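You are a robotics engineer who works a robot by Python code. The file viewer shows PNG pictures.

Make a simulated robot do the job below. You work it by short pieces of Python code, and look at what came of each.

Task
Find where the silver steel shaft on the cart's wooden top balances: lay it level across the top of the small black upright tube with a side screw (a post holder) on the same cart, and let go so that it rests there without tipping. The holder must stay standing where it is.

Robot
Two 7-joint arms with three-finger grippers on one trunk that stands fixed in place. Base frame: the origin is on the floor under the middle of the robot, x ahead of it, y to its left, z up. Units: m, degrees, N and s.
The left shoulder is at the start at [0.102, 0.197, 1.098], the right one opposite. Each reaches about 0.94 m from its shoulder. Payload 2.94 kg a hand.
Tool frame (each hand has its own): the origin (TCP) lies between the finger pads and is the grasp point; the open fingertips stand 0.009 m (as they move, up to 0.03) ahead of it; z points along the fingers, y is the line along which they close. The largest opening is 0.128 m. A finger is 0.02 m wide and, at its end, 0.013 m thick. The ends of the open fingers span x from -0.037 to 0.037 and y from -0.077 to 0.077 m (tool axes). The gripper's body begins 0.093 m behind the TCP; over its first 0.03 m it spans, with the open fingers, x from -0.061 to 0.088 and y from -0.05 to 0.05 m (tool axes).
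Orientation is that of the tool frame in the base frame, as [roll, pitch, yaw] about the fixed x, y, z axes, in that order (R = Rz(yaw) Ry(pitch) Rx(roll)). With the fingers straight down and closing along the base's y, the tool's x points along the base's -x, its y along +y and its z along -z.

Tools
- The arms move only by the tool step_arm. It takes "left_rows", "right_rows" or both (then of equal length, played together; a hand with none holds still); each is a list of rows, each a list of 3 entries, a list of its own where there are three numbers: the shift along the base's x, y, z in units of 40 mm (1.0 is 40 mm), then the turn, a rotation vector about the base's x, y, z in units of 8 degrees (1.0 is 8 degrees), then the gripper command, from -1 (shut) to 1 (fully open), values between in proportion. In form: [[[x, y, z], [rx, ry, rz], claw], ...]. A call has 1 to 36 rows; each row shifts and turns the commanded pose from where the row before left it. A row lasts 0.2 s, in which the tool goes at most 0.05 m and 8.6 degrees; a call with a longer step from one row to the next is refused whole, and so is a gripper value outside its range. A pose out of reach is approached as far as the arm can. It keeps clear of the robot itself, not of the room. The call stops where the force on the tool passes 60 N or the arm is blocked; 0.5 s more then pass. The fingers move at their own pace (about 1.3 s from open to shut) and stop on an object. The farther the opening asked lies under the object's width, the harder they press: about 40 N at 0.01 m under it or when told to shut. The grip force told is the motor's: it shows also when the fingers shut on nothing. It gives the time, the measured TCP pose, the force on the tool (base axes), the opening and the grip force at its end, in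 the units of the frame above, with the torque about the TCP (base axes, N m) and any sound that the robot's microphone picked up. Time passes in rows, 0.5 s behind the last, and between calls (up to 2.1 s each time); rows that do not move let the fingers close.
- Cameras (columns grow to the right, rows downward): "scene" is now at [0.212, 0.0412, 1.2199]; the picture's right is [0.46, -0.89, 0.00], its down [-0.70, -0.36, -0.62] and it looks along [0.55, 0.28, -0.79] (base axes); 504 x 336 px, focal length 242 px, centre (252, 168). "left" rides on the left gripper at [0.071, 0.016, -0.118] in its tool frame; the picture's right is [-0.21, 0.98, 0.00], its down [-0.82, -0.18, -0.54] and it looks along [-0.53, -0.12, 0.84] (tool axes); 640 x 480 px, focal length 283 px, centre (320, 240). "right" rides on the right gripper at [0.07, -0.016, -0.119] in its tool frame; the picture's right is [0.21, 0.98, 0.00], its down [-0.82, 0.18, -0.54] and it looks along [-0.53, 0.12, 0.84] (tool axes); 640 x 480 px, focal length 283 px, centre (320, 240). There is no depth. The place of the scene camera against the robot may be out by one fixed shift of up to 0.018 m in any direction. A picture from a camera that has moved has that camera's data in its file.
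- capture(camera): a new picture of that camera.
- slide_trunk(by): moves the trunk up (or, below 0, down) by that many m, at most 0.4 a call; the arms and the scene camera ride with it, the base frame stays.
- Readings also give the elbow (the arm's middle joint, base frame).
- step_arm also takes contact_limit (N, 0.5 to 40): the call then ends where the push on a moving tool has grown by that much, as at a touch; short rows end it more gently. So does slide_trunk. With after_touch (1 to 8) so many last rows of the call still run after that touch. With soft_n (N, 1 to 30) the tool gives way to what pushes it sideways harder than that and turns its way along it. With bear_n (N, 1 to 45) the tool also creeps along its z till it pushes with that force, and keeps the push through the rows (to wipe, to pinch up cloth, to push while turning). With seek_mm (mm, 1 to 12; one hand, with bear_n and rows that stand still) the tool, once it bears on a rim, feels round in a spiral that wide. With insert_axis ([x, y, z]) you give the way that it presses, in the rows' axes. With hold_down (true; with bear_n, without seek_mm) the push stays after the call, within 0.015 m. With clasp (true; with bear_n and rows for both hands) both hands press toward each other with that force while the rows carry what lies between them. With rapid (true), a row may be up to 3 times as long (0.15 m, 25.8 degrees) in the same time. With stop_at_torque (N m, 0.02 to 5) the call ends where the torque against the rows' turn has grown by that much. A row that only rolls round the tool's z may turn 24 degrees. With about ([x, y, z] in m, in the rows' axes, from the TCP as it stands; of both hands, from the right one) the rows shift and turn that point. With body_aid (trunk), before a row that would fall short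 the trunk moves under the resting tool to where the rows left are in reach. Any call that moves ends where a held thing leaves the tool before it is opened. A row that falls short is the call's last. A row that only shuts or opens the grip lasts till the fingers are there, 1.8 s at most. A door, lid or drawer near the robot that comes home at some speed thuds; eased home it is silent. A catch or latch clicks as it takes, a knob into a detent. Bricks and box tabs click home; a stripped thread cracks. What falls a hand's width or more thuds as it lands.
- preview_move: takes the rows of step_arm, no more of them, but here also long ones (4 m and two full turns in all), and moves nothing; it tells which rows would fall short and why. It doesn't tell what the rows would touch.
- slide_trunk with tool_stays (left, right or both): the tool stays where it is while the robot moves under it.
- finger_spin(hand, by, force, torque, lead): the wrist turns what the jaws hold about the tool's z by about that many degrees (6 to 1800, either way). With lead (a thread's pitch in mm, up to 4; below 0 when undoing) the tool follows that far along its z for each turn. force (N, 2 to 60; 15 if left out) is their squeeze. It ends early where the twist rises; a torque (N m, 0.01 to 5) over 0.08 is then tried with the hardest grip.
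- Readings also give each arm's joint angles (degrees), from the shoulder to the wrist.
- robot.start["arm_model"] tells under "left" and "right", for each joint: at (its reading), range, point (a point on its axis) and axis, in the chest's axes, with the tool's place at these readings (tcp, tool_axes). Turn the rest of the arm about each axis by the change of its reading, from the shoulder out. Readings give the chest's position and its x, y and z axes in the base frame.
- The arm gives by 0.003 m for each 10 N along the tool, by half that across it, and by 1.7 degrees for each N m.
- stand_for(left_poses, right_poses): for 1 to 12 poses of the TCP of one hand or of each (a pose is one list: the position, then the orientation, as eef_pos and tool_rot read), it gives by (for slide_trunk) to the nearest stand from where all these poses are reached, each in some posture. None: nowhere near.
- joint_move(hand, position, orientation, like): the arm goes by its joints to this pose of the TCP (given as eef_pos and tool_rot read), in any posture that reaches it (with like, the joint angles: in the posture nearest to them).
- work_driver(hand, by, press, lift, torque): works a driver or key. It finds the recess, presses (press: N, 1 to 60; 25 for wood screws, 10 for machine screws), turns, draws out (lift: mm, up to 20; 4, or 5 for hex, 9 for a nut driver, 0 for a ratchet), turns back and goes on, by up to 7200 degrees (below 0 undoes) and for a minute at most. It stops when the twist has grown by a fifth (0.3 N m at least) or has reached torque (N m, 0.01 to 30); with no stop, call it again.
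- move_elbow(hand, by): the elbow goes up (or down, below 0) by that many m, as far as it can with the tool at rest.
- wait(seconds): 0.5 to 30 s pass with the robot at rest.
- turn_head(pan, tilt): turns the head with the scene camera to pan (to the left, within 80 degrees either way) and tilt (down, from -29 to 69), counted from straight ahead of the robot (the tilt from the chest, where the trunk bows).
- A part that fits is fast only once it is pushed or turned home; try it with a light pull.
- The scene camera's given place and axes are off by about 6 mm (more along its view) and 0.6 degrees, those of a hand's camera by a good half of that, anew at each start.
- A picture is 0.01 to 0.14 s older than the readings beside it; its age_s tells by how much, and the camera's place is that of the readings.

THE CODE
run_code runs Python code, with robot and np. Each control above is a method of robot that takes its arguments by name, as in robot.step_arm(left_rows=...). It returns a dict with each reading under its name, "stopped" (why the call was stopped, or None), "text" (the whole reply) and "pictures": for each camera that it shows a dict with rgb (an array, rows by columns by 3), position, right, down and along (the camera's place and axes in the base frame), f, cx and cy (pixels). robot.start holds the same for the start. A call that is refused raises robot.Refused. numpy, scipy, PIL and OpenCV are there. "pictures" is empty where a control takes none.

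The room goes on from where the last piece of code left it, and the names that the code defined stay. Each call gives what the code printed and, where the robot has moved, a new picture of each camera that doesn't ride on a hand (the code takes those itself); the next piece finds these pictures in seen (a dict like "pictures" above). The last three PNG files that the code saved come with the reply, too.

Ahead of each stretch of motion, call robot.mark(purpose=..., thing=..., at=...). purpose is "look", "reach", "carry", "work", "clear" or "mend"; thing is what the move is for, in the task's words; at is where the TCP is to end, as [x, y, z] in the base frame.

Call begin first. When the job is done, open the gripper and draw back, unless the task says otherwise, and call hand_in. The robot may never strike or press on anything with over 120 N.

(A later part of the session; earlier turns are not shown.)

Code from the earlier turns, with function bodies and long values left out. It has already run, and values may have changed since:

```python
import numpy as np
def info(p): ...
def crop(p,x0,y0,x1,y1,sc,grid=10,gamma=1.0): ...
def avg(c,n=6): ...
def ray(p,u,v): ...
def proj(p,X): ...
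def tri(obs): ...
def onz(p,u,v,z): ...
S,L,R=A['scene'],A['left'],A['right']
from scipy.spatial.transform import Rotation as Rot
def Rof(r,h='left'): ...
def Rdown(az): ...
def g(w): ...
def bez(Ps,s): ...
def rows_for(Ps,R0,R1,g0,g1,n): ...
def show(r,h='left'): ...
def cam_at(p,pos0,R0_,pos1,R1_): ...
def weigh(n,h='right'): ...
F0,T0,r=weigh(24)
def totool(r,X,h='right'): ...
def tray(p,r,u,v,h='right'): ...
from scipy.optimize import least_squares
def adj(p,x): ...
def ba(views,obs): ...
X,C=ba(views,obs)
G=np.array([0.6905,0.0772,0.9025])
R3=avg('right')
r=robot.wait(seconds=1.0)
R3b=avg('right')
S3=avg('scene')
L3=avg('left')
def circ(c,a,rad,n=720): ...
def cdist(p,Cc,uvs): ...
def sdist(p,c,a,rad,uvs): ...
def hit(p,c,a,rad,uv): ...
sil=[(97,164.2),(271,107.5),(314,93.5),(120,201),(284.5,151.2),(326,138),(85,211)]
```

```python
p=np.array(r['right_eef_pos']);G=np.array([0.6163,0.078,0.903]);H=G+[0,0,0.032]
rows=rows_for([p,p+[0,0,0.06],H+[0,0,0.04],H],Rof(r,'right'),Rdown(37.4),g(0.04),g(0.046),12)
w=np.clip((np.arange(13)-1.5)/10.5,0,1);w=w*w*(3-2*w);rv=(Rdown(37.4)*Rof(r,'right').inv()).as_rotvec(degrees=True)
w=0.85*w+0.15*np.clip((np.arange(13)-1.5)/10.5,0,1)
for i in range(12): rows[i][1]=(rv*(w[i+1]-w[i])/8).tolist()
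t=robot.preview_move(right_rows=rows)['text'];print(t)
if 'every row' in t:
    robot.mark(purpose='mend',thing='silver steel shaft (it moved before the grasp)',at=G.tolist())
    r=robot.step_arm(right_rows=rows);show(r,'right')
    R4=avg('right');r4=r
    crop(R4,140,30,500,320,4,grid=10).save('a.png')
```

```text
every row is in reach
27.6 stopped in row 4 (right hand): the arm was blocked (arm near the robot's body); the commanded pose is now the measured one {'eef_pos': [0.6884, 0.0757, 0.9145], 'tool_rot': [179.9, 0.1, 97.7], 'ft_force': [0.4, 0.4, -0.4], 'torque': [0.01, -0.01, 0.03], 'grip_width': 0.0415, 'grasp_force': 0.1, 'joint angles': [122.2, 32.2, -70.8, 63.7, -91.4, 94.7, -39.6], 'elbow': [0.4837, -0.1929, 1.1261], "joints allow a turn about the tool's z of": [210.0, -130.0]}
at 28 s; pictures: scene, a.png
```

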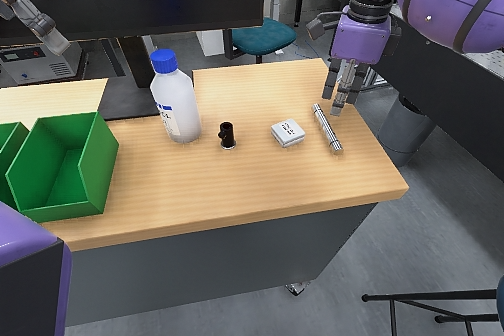

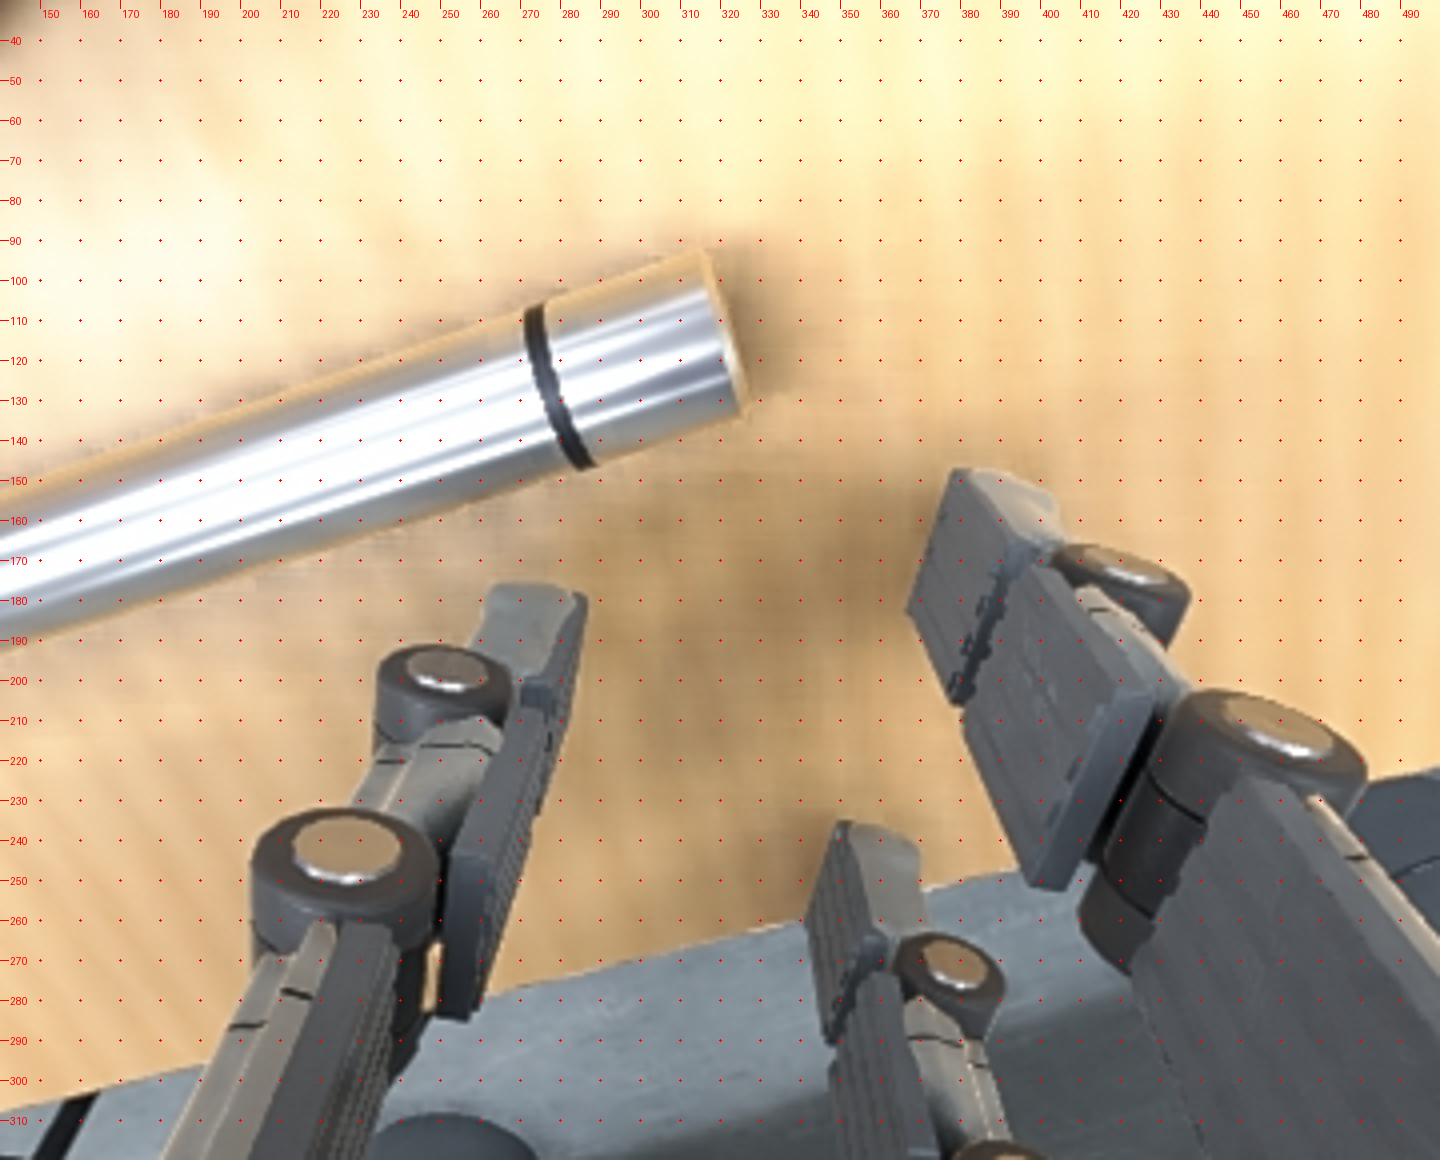

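```python
print(r['text'])
p=np.array(r['right_eef_pos']);Rn=Rof(r,'right')
opts={'arc':rows_for([p,p+[0,0,0.045],H+[0,0,0.03],H],Rn,Rdown(37.4),g(0.042),g(0.046),12),
'up':rows_for([p,p+[0,0,0.03]],Rn,Rn,g(0.042),g(0.046),4),
'up-right':rows_for([p,p+[0,-0.02,0.03]],Rn,Rn,g(0.042),g(0.046),4),
'turn':rows_for([p,p],Rn,Rdown(37.4),g(0.042),g(0.046),12)}
opts['arc+place']=opts['arc']+rows_for([H,H+[0,0,.06],[0.492,0.24,1.0],[0.492,0.24,0.95]],Rdown(37.4),Rdown(4),0,0,18)
opts['arc+place184']=opts['arc']+rows_for([H,H+[0,0,.06],[0.492,0.24,1.0],[0.492,0.24,0.95]],Rdown(37.4),Rdown(184),0,0,24)
for k,v in opts.items(): print(k,robot.preview_move(right_rows=v)['text'])
print(robot.stand_for(right_poses=[[*G,180,0,37.4],[0.492,0.24,0.95,180,0,4],[0.492,0.24,1.02,180,0,4]])['text'])
print(robot.stand_for(left_poses=[[*G,180,0,217.4],[0.492,0.24,0.95,180,0,184]])['text'])
```

```text
time: 27.6
left_eef_pos: [0.3697, 0.4598, 1.0903]
left_tool_rot: [179.9, 14.9, 179.9]
left_ft_force: [-0.1, 0.3, -0.2]
left_torque: [0.0, -0.01, -0.04]
left_grip_width: 0.1278
left_grasp_force: 0.0
left_joint angles: [-6.0, 84.0, 83.1, 119.5, -76.9, 115.8, -154.2]
left_elbow: [0.0761, 0.5635, 1.1018]
right_eef_pos: [0.6884, 0.0757, 0.9145]
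right_tool_rot: [179.9, 0.1, 97.7]
right_ft_force: [0.4, 0.4, -0.4]
right_torque: [0.01, -0.01, 0.03]
right_grip_width: 0.0415
right_grasp_force: 0.1
right_joint angles: [122.2, 32.2, -70.8, 63.7, -91.4, 94.7, -39.6]
right_elbow: [0.4837, -0.1929, 1.1261]
right joints allow a turn about the tool's z of: [210.0, -130.0]
trunk travel left (down, up): [-0.315, 0.232]
chest position: [0.0704, -0.0002, 1.1111]
chest axes: [[0.8305, 0.0, -0.557], [0.0, 1.0, 0.0], [0.557, 0.0, 0.8305]]
head pan, tilt: [27.2, 51.8]
stops so far: 1
stopped in row 4 (right hand): the arm was blocked (arm near the robot's body); the commanded pose is now the measured one
arc every row is in reach
up every row is in reach
up-right every row is in reach
turn every row is in reach
arc+place every row is in reach
arc+place184 every row is in reach
by: 0.1
by: 0.2
at 28 s; pictures: scene
```

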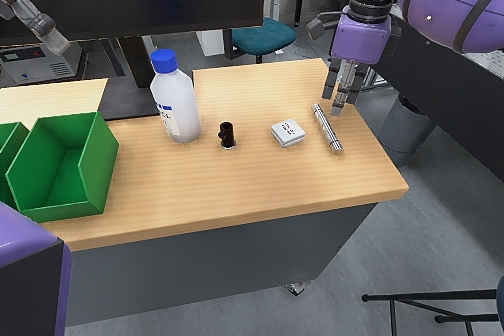

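```python
for nm,ps in {'G':[*G,180,0,37.4],'H':[*H,180,0,37.4],'now':[*p,180,0,97.7],'place4':[0.492,0.24,0.95,180,0,4],'above4':[0.492,0.24,0.98,180,0,4],'high4':[0.492,0.24,1.02,180,0,4],'place184':[0.492,0.24,0.95,180,0,184],'place20':[0.492,0.24,0.95,180,0,20],'placeN':[0.46,0.24,0.95,180,0,4],'placeF':[0.525,0.24,0.95,180,0,4]}.items():
    print(nm,robot.stand_for(right_poses=[[float(v) for v in ps]])['text'])
def fk(h,q,r):
    m=robot.start['arm_model'][h];Rm=Rot.identity();t=np.zeros(3);pts=[]
    for i in range(7):
        pt=np.array(m['point'][i]);ax=np.array(m['axis'][i]);pts.append(Rm.apply(pt)+t)
        Ri=Rot.from_rotvec(ax*np.radians(q[i]-m['at'][i]));t=t+Rm.apply(pt-Ri.apply(pt));Rm=Rm*Ri
    pts.append(Rm.apply(m['tcp'])+t)
    return np.array(pts),np.array(pts)@np.array(r['chest axes'])+r['chest position']
a_,b_=fk('right',r['right_joint angles'],r);print(np.c_[a_,b_].round(3))
```

```text
G by: 0.0
H by: 0.0
now by: 0.0
place4 by: 0.0
above4 by: 0.0
high4 by: 0.1
place184 by: 0.0
place20 by: 0.0
placeN by: 0.0
placeF by: 0.0
[[ 0.02  -0.126  0.     0.087 -0.126  1.1  ]
 [ 0.038 -0.189  0.032  0.12  -0.189  1.116]
 [ 0.128 -0.199  0.094  0.228 -0.199  1.118]
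 [ 0.337 -0.193  0.242  0.485 -0.193  1.125]
 [ 0.401 -0.118  0.295  0.568 -0.118  1.133]
 [ 0.49   0.076  0.377  0.688  0.076  1.151]
 [ 0.521  0.076  0.332  0.688  0.075  1.096]
 [ 0.623  0.075  0.18   0.688  0.075  0.913]]
at 28 s; pictures: scene
```

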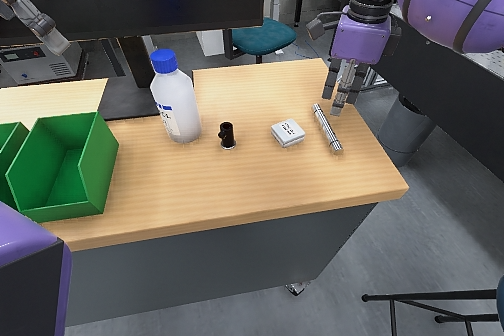

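```python
robot.mark(purpose='mend',thing='room for the right arm to reach the silver steel shaft',at=p.tolist())
r=robot.slide_trunk(by=0.1,tool_stays='both');print(r['text'])
R4=avg('right');r4=r
crop(R4,0,0,640,480,2,grid=20).save('a.png')
```

```text
time: 29.8
left_eef_pos: [0.3699, 0.4607, 1.0899]
left_tool_rot: [179.9, 14.9, 179.9]
left_ft_force: [-0.1, -0.2, -0.5]
left_torque: [0.0, 0.02, 0.01]
left_grip_width: 0.1278
left_grasp_force: 0.0
left_joint angles: [-12.0, 77.6, 66.9, 125.7, -86.4, 103.1, -157.0]
left_elbow: [0.0278, 0.5577, 1.1647]
right_eef_pos: [0.6887, 0.0752, 0.9124]
right_tool_rot: [179.9, 0.1, 97.8]
right_ft_force: [-0.4, 0.2, -0.1]
right_torque: [0.01, 0.0, 0.0]
right_grip_width: 0.0415
right_grasp_force: 0.0
right_joint angles: [110.7, 26.3, -74.8, 56.5, -94.1, 86.0, -43.9]
right_elbow: [0.4644, -0.1772, 1.1773]
trunk travel left (down, up): [-0.415, 0.132]
chest position: [0.0546, 0.0008, 1.2052]
chest axes: [[0.8848, 0.0, -0.466], [0.0, 1.0, 0.0], [0.466, 0.0, 0.8848]]
head pan, tilt: [27.2, 51.8]
stops so far: 1
at 30 s; pictures: scene, a.png
```

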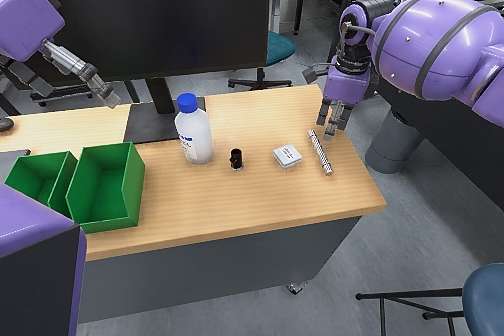

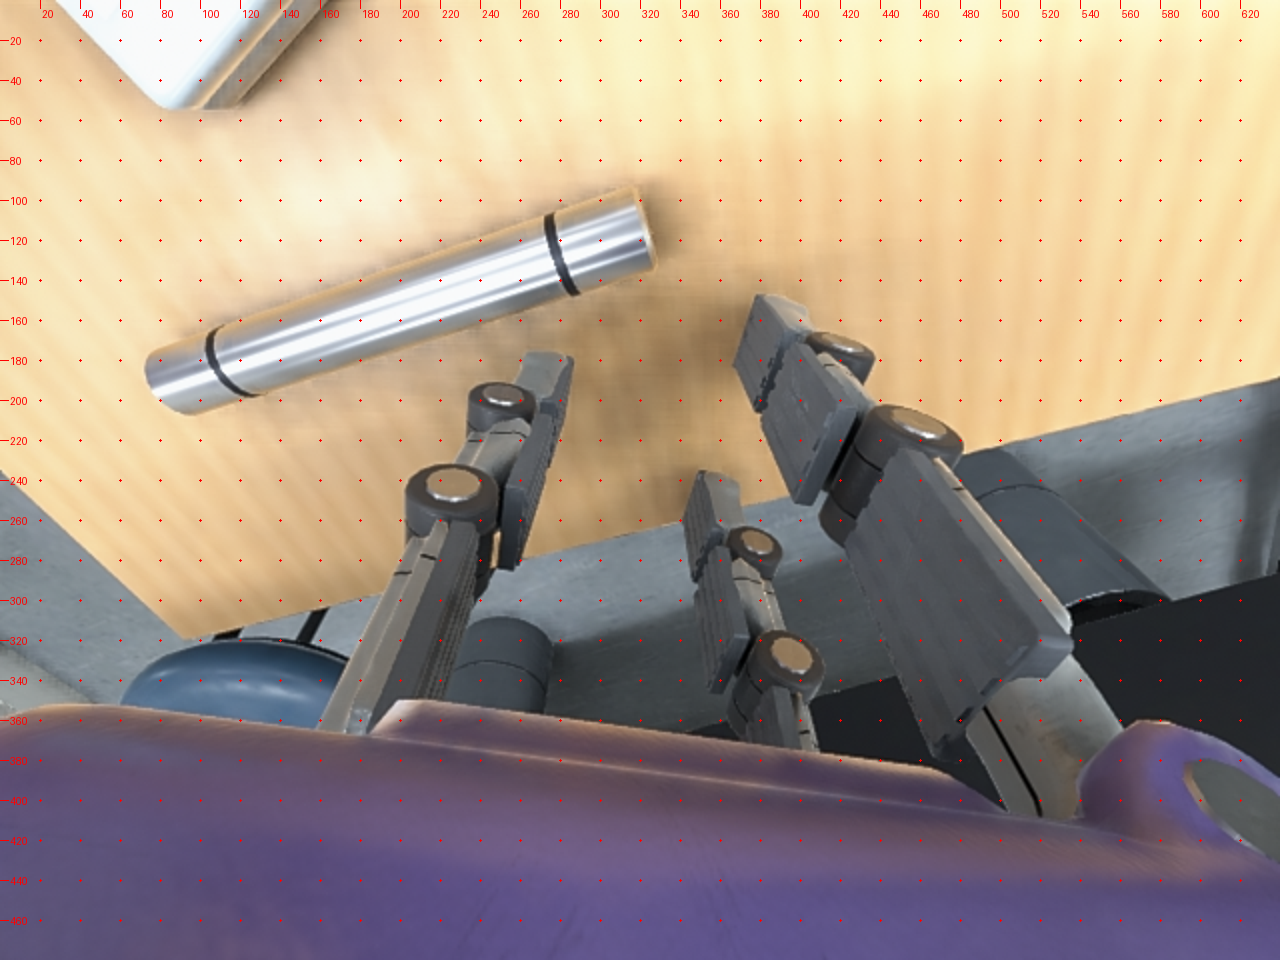

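```python
p=np.array(r['right_eef_pos']);Rn=Rof(r,'right')
rows=rows_for([p,p+[0,0,0.048],H+[0,0,0.03],H],Rn,Rdown(37.4),g(0.042),g(0.046),12)
rv=(Rdown(37.4)*Rn.inv()).as_rotvec(degrees=True)
for i in range(12): rows[i][1]=(rv*(w[i+1]-w[i])/8).tolist()
t=robot.preview_move(right_rows=rows+rows_for([H,H+[0,0,.06],[0.492,0.24,1.0],[0.492,0.24,0.95]],Rdown(37.4),Rdown(4),0,0,18))['text'];print(t)
if 'every row' in t:
    robot.mark(purpose='reach',thing='silver steel shaft',at=G.tolist())
    r=robot.step_arm(right_rows=rows);show(r,'right')
    R5=avg('right');r5=r
    crop(R5,140,0,500,320,4,grid=10).save('a.png')
```

```text
every row is in reach
32.5 None {'eef_pos': [0.6161, 0.0784, 0.9368], 'tool_rot': [179.9, -0.1, 37.4], 'ft_force': [0.4, 0.3, 0.0], 'torque': [0.0, 0.0, 0.03], 'grip_width': 0.0449, 'grasp_force': 0.0, 'joint angles': [109.5, 33.7, -73.1, 78.8, -94.4, 88.9, 31.3], 'elbow': [0.4656, -0.2232, 1.1833], "joints allow a turn about the tool's z of": [140.0, -200.0]}
at 33 s; pictures: scene, a.png
```

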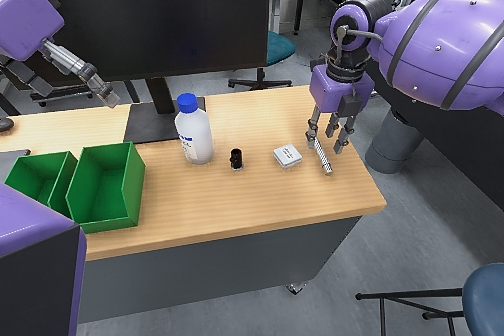

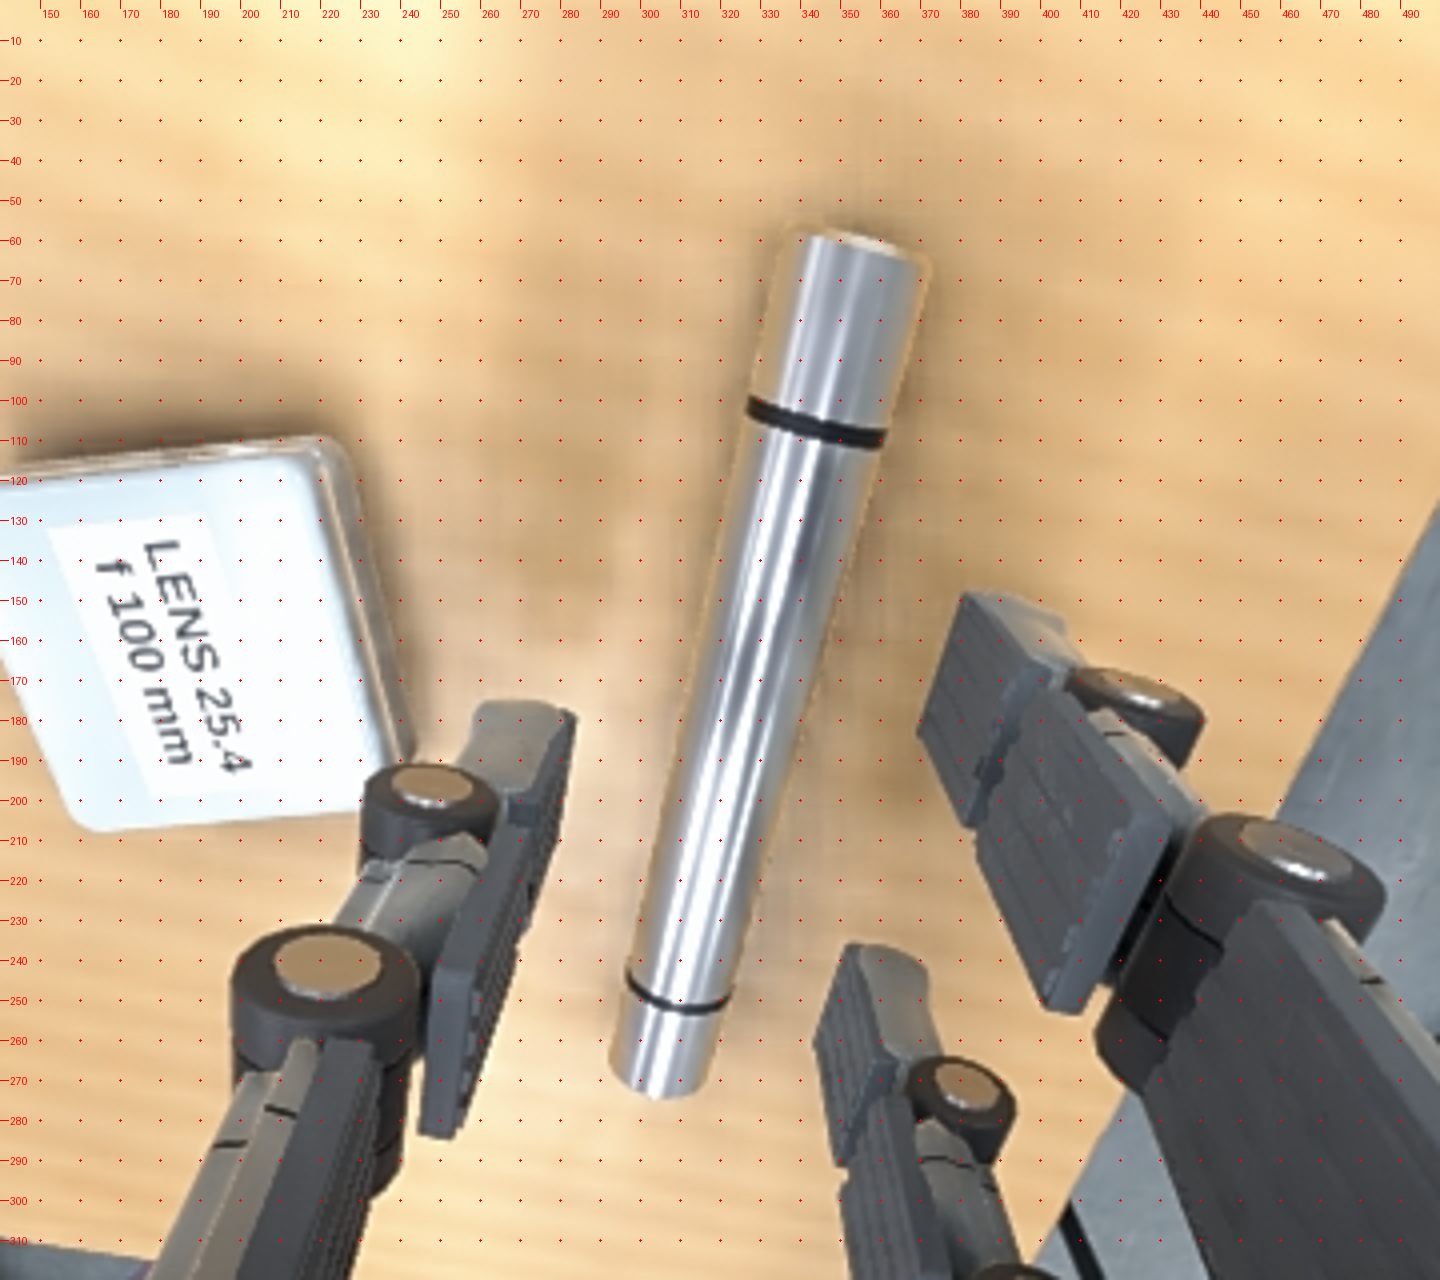

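```python
for uv in ((344.1,105.3),(309.8,245.5)): print(totool(r,onz(R5,*uv,0.879)).round(4))
F1,T1,r=weigh(24)
chk=avg('right',3);df=np.abs(chk['rgb']-R5['rgb'])[50:280,290:375].mean();print('diff',df)
if df<10:
    p=np.array(r['right_eef_pos']);G[2]=0.9022
    r=robot.step_arm(right_rows=rows_for([p,G],Rof(r,'right'),Rdown(37.4),g(0.046),g(0.046),4),contact_limit=6);show(r,'right')
R6=avg('right');r6=r
crop(R6,140,30,500,350,4,grid=10).save('a.png')
```

```text
[0.0514 0.0035 0.0579]
[-0.0463  0.0029  0.0577]
F [ 0.011 -0.094  0.045] [0.047 0.055 0.055] T [-0.0012  0.0104 -0.0029] [0.0037 0.0052 0.0045]
diff 3.301727763569196
46.5 None {'eef_pos': [0.6176, 0.0769, 0.8998], 'tool_rot': [180.0, -0.1, 37.5], 'ft_force': [0.2, -0.2, 0.3], 'torque': [0.0, -0.01, -0.03], 'grip_width': 0.0449, 'grasp_force': 0.1, 'joint angles': [107.0, 32.7, -74.5, 77.6, -96.5, 86.2, 30.6], 'elbow': [0.4631, -0.222, 1.1648], "joints allow a turn about the tool's z of": [140.0, -200.0]}
at 46 s; pictures: scene, a.png
```

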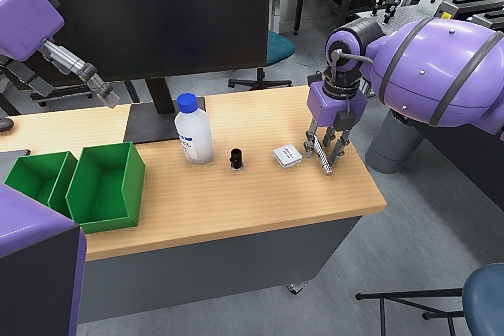

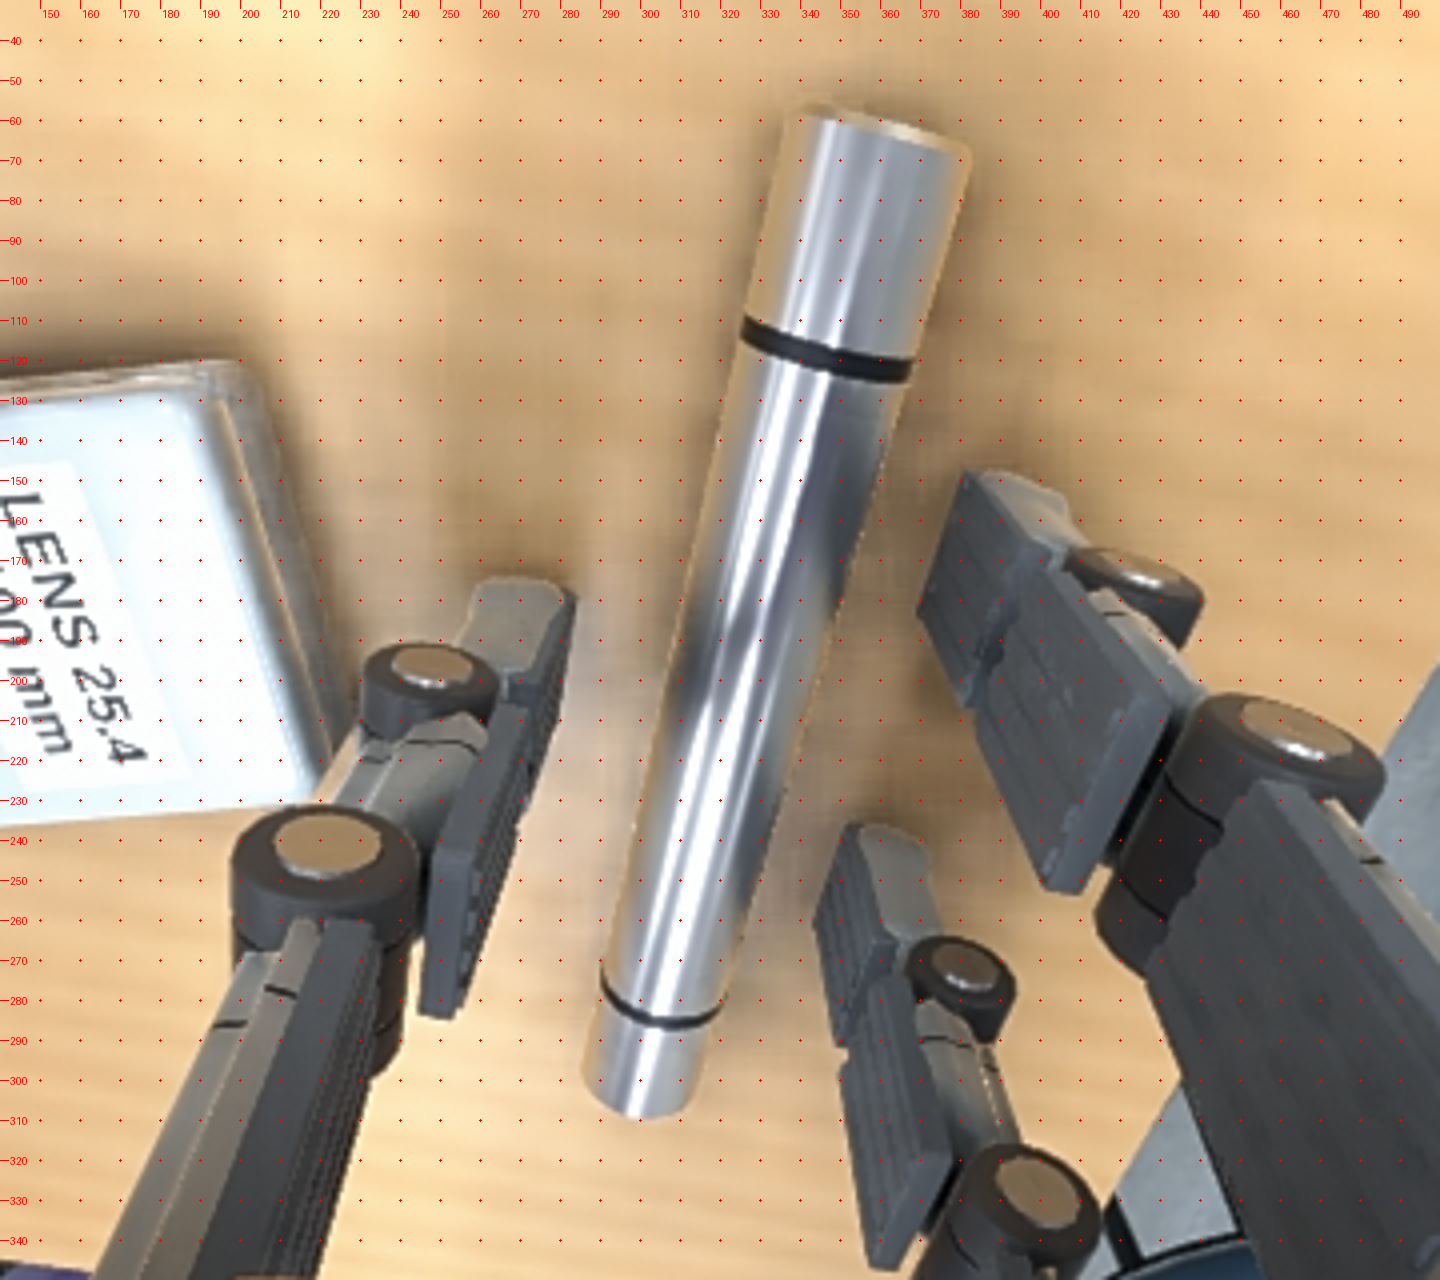

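```python
def fit_shaft(cam,r,sil,ringA,ringB,rad=0.01,x0=(0,0,0.022)):
    Rr=Rof(r,'right');pp=np.array(r['right_eef_pos'])
    def geo(x):
        a=np.array([1,x[3],x[4]]);a/=np.linalg.norm(a);return pp+Rr.apply(x[:3]),Rr.apply(a)
    def res(x):
        c,a=geo(x)
        return sdist(cam,c,a,rad,sil)+cdist(cam,circ(c+a*x[5],a,rad),ringA)+cdist(cam,circ(c-a*x[5],a,rad),ringB)+[(x[5]-0.0487)/0.0005]
    f=least_squares(res,[*x0,0,0,0.0487],x_scale=[.001]*3+[.01,.01,.001]);x=f.x
    print('tool c',x[:3].round(4),'yaw,tilt',np.degrees(x[3:5]).round(2),'half',x[5].round(4),'world',geo(x)[0].round(4),geo(x)[1].round(4),'res',np.abs(f.fun).max().round(2))
    return x
fit_shaft(R6,r6,[(325.5,111),(368,122.5),(290,273),(321.3,281),(286,295)],[(330,114),(340,118.2),(350,121),(360,122.6)],[(295,281.3),(302,284.8),(310,285.8),(317,284.3)])
fit_shaft(R5,r5,[(326.7,101),(361.3,109.7),(296.6,242.7),(322.8,248)],[(332,103.6),(344,107.4),(356,109.6)],[(301,249),(309,252.2),(317,252)],x0=(0,0,0.058))
for k,o in (('A',[(R5,344,105.35),(R6,346.75,116.75),(R3b,277.7,129.3)]),('B',[(R5,309.7,245.4),(R6,305.6,277),(R3b,108,183))])) if False else (('A',[(R5,344,105.35),(R6,346.75,116.75),(R3b,277.7,129.3)]),):
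    print(k,tri(o))
```

```text
Traceback (most recent call last):
  File "code23", line 14
    for k,o in (('A',[(R5,344,105.35),(R6,346.75,116.75),(R3b,277.7,129.3)]),('B',[(R5,309.7,245.4),(R6,305.6,277),(R3b,108,183))])) if False else (('A',[(R5,344,105.35),(R6,346.75,116.75),(R3b,277.7,129.3)]),):
                                                                                                                                ^
SyntaxError: closing parenthesis ')' does not match opening parenthesis '['
at 46 s; pictures: none, as the robot has not moved
```

```python
def fit_shaft(cam,r,sil,ringA,ringB,rad=0.01,x0=(0,0,0.022)):
    Rr=Rof(r,'right');pp=np.array(r['right_eef_pos'])
    def geo(x):
        a=np.array([1,x[3],x[4]]);a/=np.linalg.norm(a);return pp+Rr.apply(x[:3]),Rr.apply(a)
    def res(x):
        c,a=geo(x)
        return sdist(cam,c,a,rad,sil)+cdist(cam,circ(c+a*x[5],a,rad),ringA)+cdist(cam,circ(c-a*x[5],a,rad),ringB)+[(x[5]-0.0487)/0.0005]
    f=least_squares(res,[*x0,0,0,0.0487],x_scale=[.001]*3+[.01,.01,.001]);x=f.x
    print('tool c',x[:3].round(4),'yaw,tilt',np.degrees(x[3:5]).round(2),'half',x[5].round(4),'world',geo(x)[0].round(4),geo(x)[1].round(4),'res',np.abs(f.fun).max().round(2))
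    return x
fit_shaft(R6,r6,[(325.5,111),(368,122.5),(290,273),(321.3,281),(286,295)],[(330,114),(340,118.2),(350,121),(360,122.6)],[(295,281.3),(302,284.8),(310,285.8),(317,284.3)])
fit_shaft(R5,r5,[(326.7,101),(361.3,109.7),(296.6,242.7),(322.8,248)],[(332,103.6),(344,107.4),(356,109.6)],[(301,249),(309,252.2),(317,252)],x0=(0,0,0.058))
print(tri([(R5,344,105.35),(R6,346.75,116.75),(R3b,277.7,129.3)]))
print(tri([(R5,309.7,245.4),(R6,305.6,277),(R3b,108,183)]))
```

```text
tool c [-0.0006  0.0022  0.0252] yaw,tilt [0.45 0.97] half 0.0484 world [0.6185 0.0748 0.8746] [ 0.798   0.6025 -0.0152] res 1.53
tool c [0.0007 0.0035 0.0612] yaw,tilt [ 0.41 -0.02] half 0.0486 world [0.6189 0.0761 0.8756] [0.7987 0.6017 0.0021] res 1.0
(array([0.65778815, 0.10898187, 0.89005097]), [[-3.0, 1.3], [-4.2, 1.0], [6.0, 5.8]])
(array([0.58122186, 0.04944747, 0.88122312]), [[-1.3, 0.5], [-2.5, 0.0], [4.7, 3.7]])
at 46 s; pictures: none, as the robot has not moved
```

```python
d=Rof(r,'right').apply([0,0.0015,0])/0.04/2
rows=[[d.tolist(),[0,0,0],g(0.036)],[d.tolist(),[0,0,0],g(0.027)],[[0,0,0],[0,0,0],g(0.018)],[[0,0,0],[0,0,0],g(0.010)],[[0,0,0],[0,0,0],g(0.010)]]
r=robot.step_arm(right_rows=rows);show(r,'right');r7=r;R7=avg('right')
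if 0.014<r['right_grip_width']<0.023:
    p=np.array(r['right_eef_pos']);U=p+[-0.005,0.005,0.075]
    robot.mark(purpose='carry',thing='silver steel shaft',at=U.tolist())
    r=robot.step_arm(right_rows=rows_for([p,p+[0,0,0.04],U],Rdown(37.4),Rdown(37.4),g(0.01),g(0.01),7));show(r,'right')
    R8=avg('right');r8=r
    crop(R8,140,30,500,350,4,grid=10).save('b.png')
crop(R7,140,30,500,350,4,grid=10).save('a.png')
```

```text
48.6 None {'eef_pos': [0.6177, 0.0768, 0.8996], 'tool_rot': [180.0, -0.1, 37.5], 'ft_force': [0.1, 0.3, -0.3], 'mean force': [0.18, -0.34, -0.19], 'torque': [-0.14, 0.2, 0.04], 'grip_width': 0.0193, 'grasp_force': 39.5, 'joint angles': [107.0, 32.7, -74.5, 77.6, -96.5, 86.2, 30.5], 'elbow': [0.4631, -0.222, 1.1648], "joints allow a turn about the tool's z of": [140.0, -200.0]}
50.4 None {'eef_pos': [0.6117, 0.0821, 0.9775], 'tool_rot': [180.0, 0.0, 37.4], 'ft_force': [0.0, -0.4, -3.4], 'torque': [0.02, 0.01, 0.03], 'grip_width': 0.0193, 'grasp_force': 39.7, 'joint angles': [112.4, 34.4, -71.2, 79.9, -92.1, 92.1, 32.2], 'elbow': [0.4637, -0.2222, 1.2027], "joints allow a turn about the tool's z of": [140.0, -200.0]}
at 50 s; pictures: scene, b.png, a.png
```

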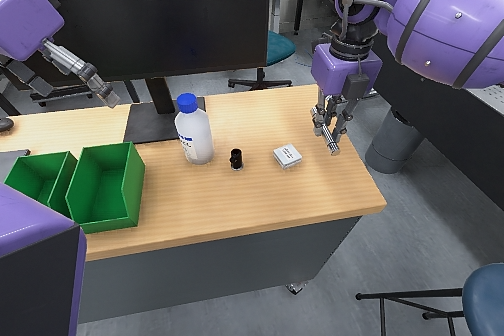

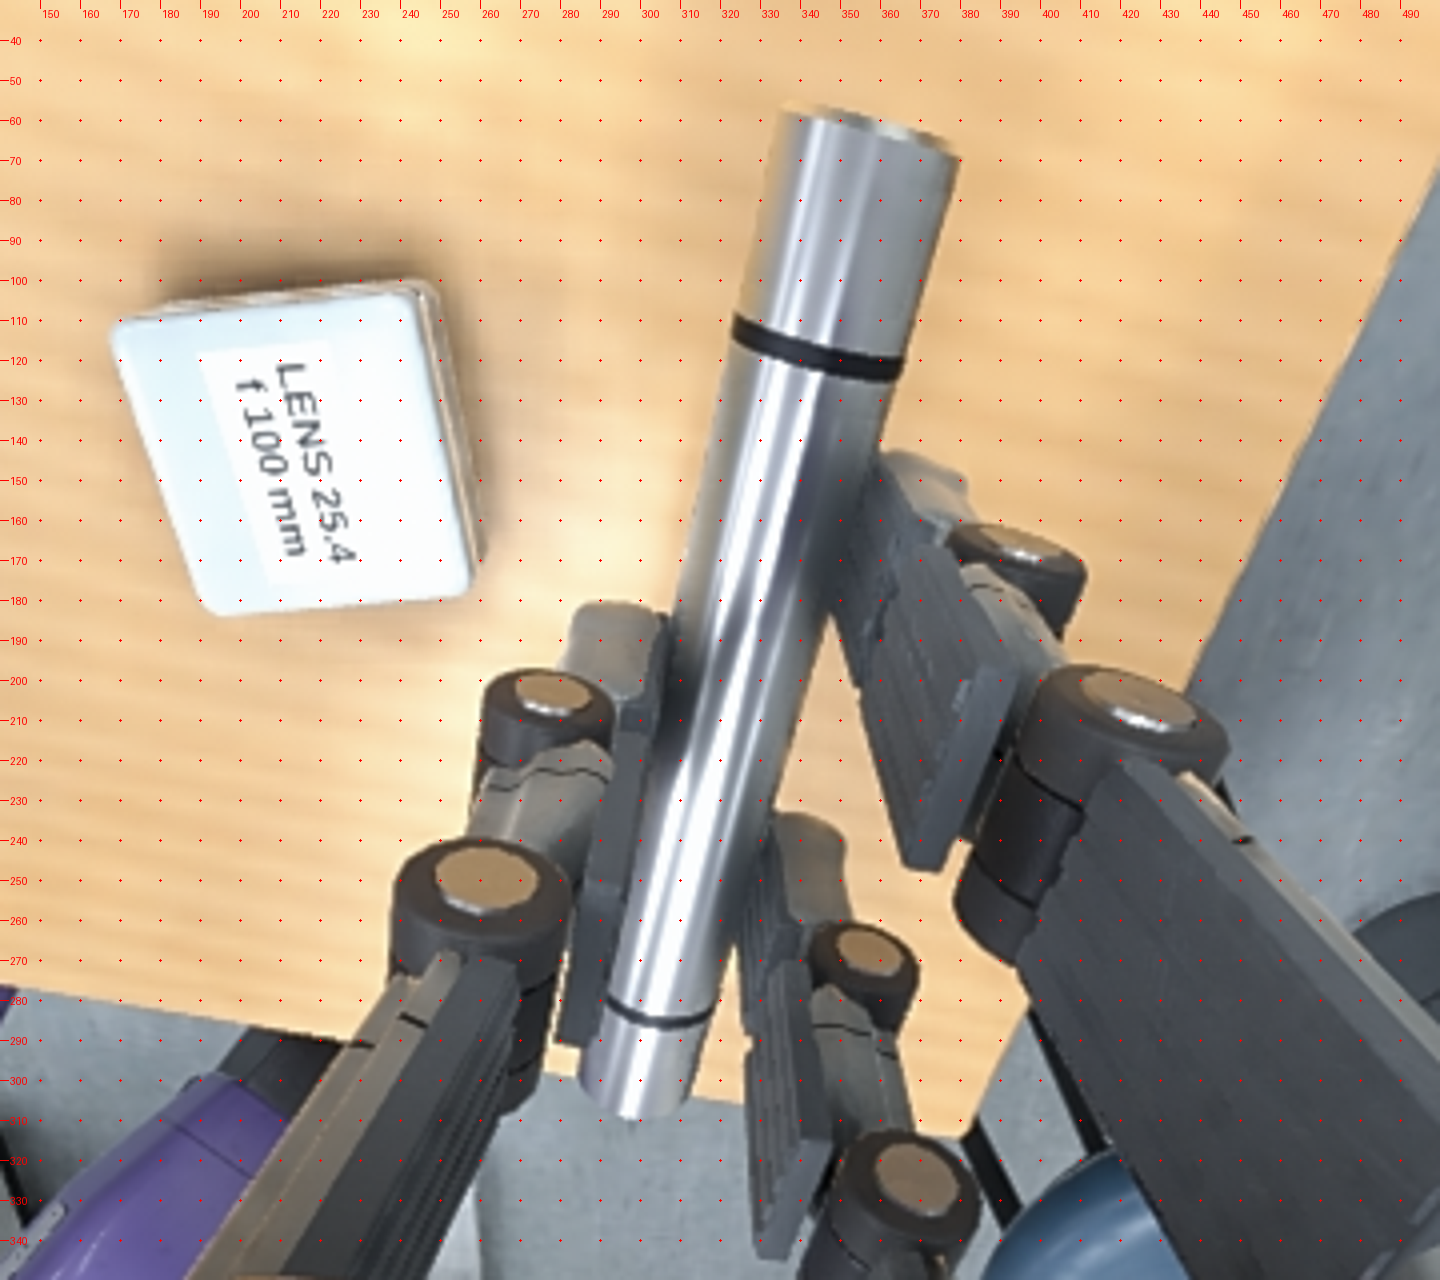

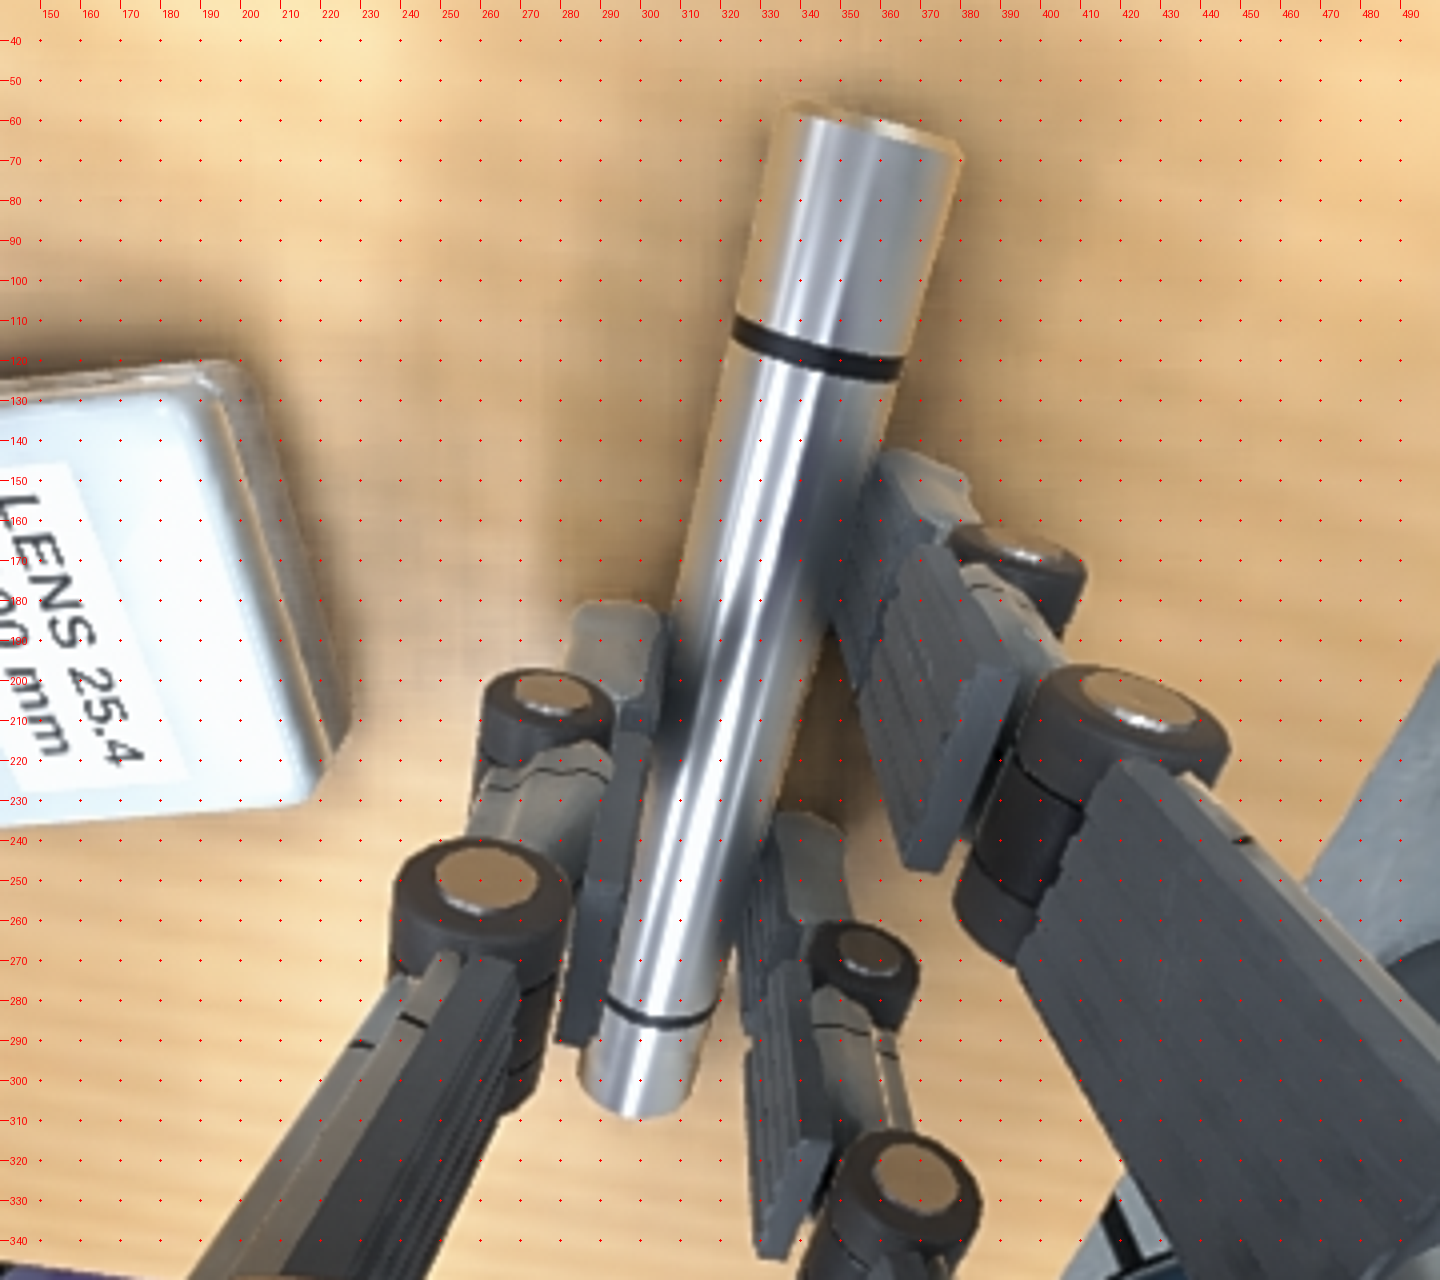

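```python
F2,T2,r=weigh(40);show(r,'right')
Rr=Rof(r,'right')
W=-(F2.mean(0)-F1.mean(0))[2]
for nm,T in (('tare here',T1.mean(0)),('tare both',np.r_[T0,T1].mean(0)),('none',np.zeros(3))):
    t=T2.mean(0)-T;rw=np.array([t[1],-t[0],0])/W;print(nm,'W',W,'com tool',Rr.inv().apply(rw).round(4))
```

```text
F [-0.043 -0.098 -3.382] [0.034 0.034 0.032] T [-0.0025  0.0045  0.0007] [0.0038 0.0031 0.0032]
70.8 None {'eef_pos': [0.6117, 0.0824, 0.9776], 'tool_rot': [180.0, 0.0, 37.5], 'ft_force': [0.6, 0.2, -3.0], 'mean force': [0.05, -0.16, -3.38], 'torque': [-0.01, 0.02, 0.01], 'grip_width': 0.0193, 'grasp_force': 40.1, 'joint angles': [112.4, 34.4, -71.2, 79.8, -92.1, 92.1, 32.2], 'elbow': [0.4637, -0.2222, 1.2027]}
tare here W 3.42725 com tool [-0.0011 -0.0013 -0.    ]
tare both W 3.42725 com tool [-0.0013 -0.0018 -0.    ]
none W 3.42725 com tool [0.0015 0.0002 0.    ]
at 71 s; pictures: scene
```

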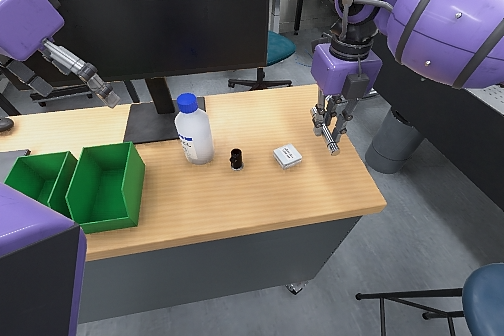

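```python
p=np.array(r['right_eef_pos']);Wp=np.array([0.5044,0.1968,0.982])
rows=rows_for([p,[0.53,0.13,0.985],Wp],Rof(r,'right'),Rdown(10),g(0.01),g(0.01),12)
t=robot.preview_move(right_rows=rows+rows_for([Wp,[0.492,0.24,0.98],[0.492,0.24,0.945]],Rdown(10),Rdown(10),g(.01),g(.01),8))['text'];print(t)
if 'every row' in t:
    robot.mark(purpose='carry',thing='silver steel shaft onto the post holder',at=[0.492,0.24,0.95])
    r=robot.step_arm(right_rows=rows);show(r,'right')
    R9=avg('right');r9=r;S9=avg('scene');L9=avg('left')
    crop(R9,0,0,640,480,2,grid=20).save('a.png')
    crop(R9,200,110,320,230,9,gamma=0.6).save('b.png')
```

```text
every row is in reach
73.5 None {'eef_pos': [0.5038, 0.197, 0.9802], 'tool_rot': [179.7, 0.4, 9.8], 'ft_force': [-1.2, -0.2, -3.1], 'torque': [-0.02, -0.01, -0.03], 'grip_width': 0.0193, 'grasp_force': 40.0, 'joint angles': [115.7, 21.4, -71.5, 84.8, -92.0, 93.3, 78.2], 'elbow': [0.4626, -0.136, 1.2039], "joints allow a turn about the tool's z of": [90.0, -250.0]}
at 74 s; pictures: scene, a.png, b.png
```

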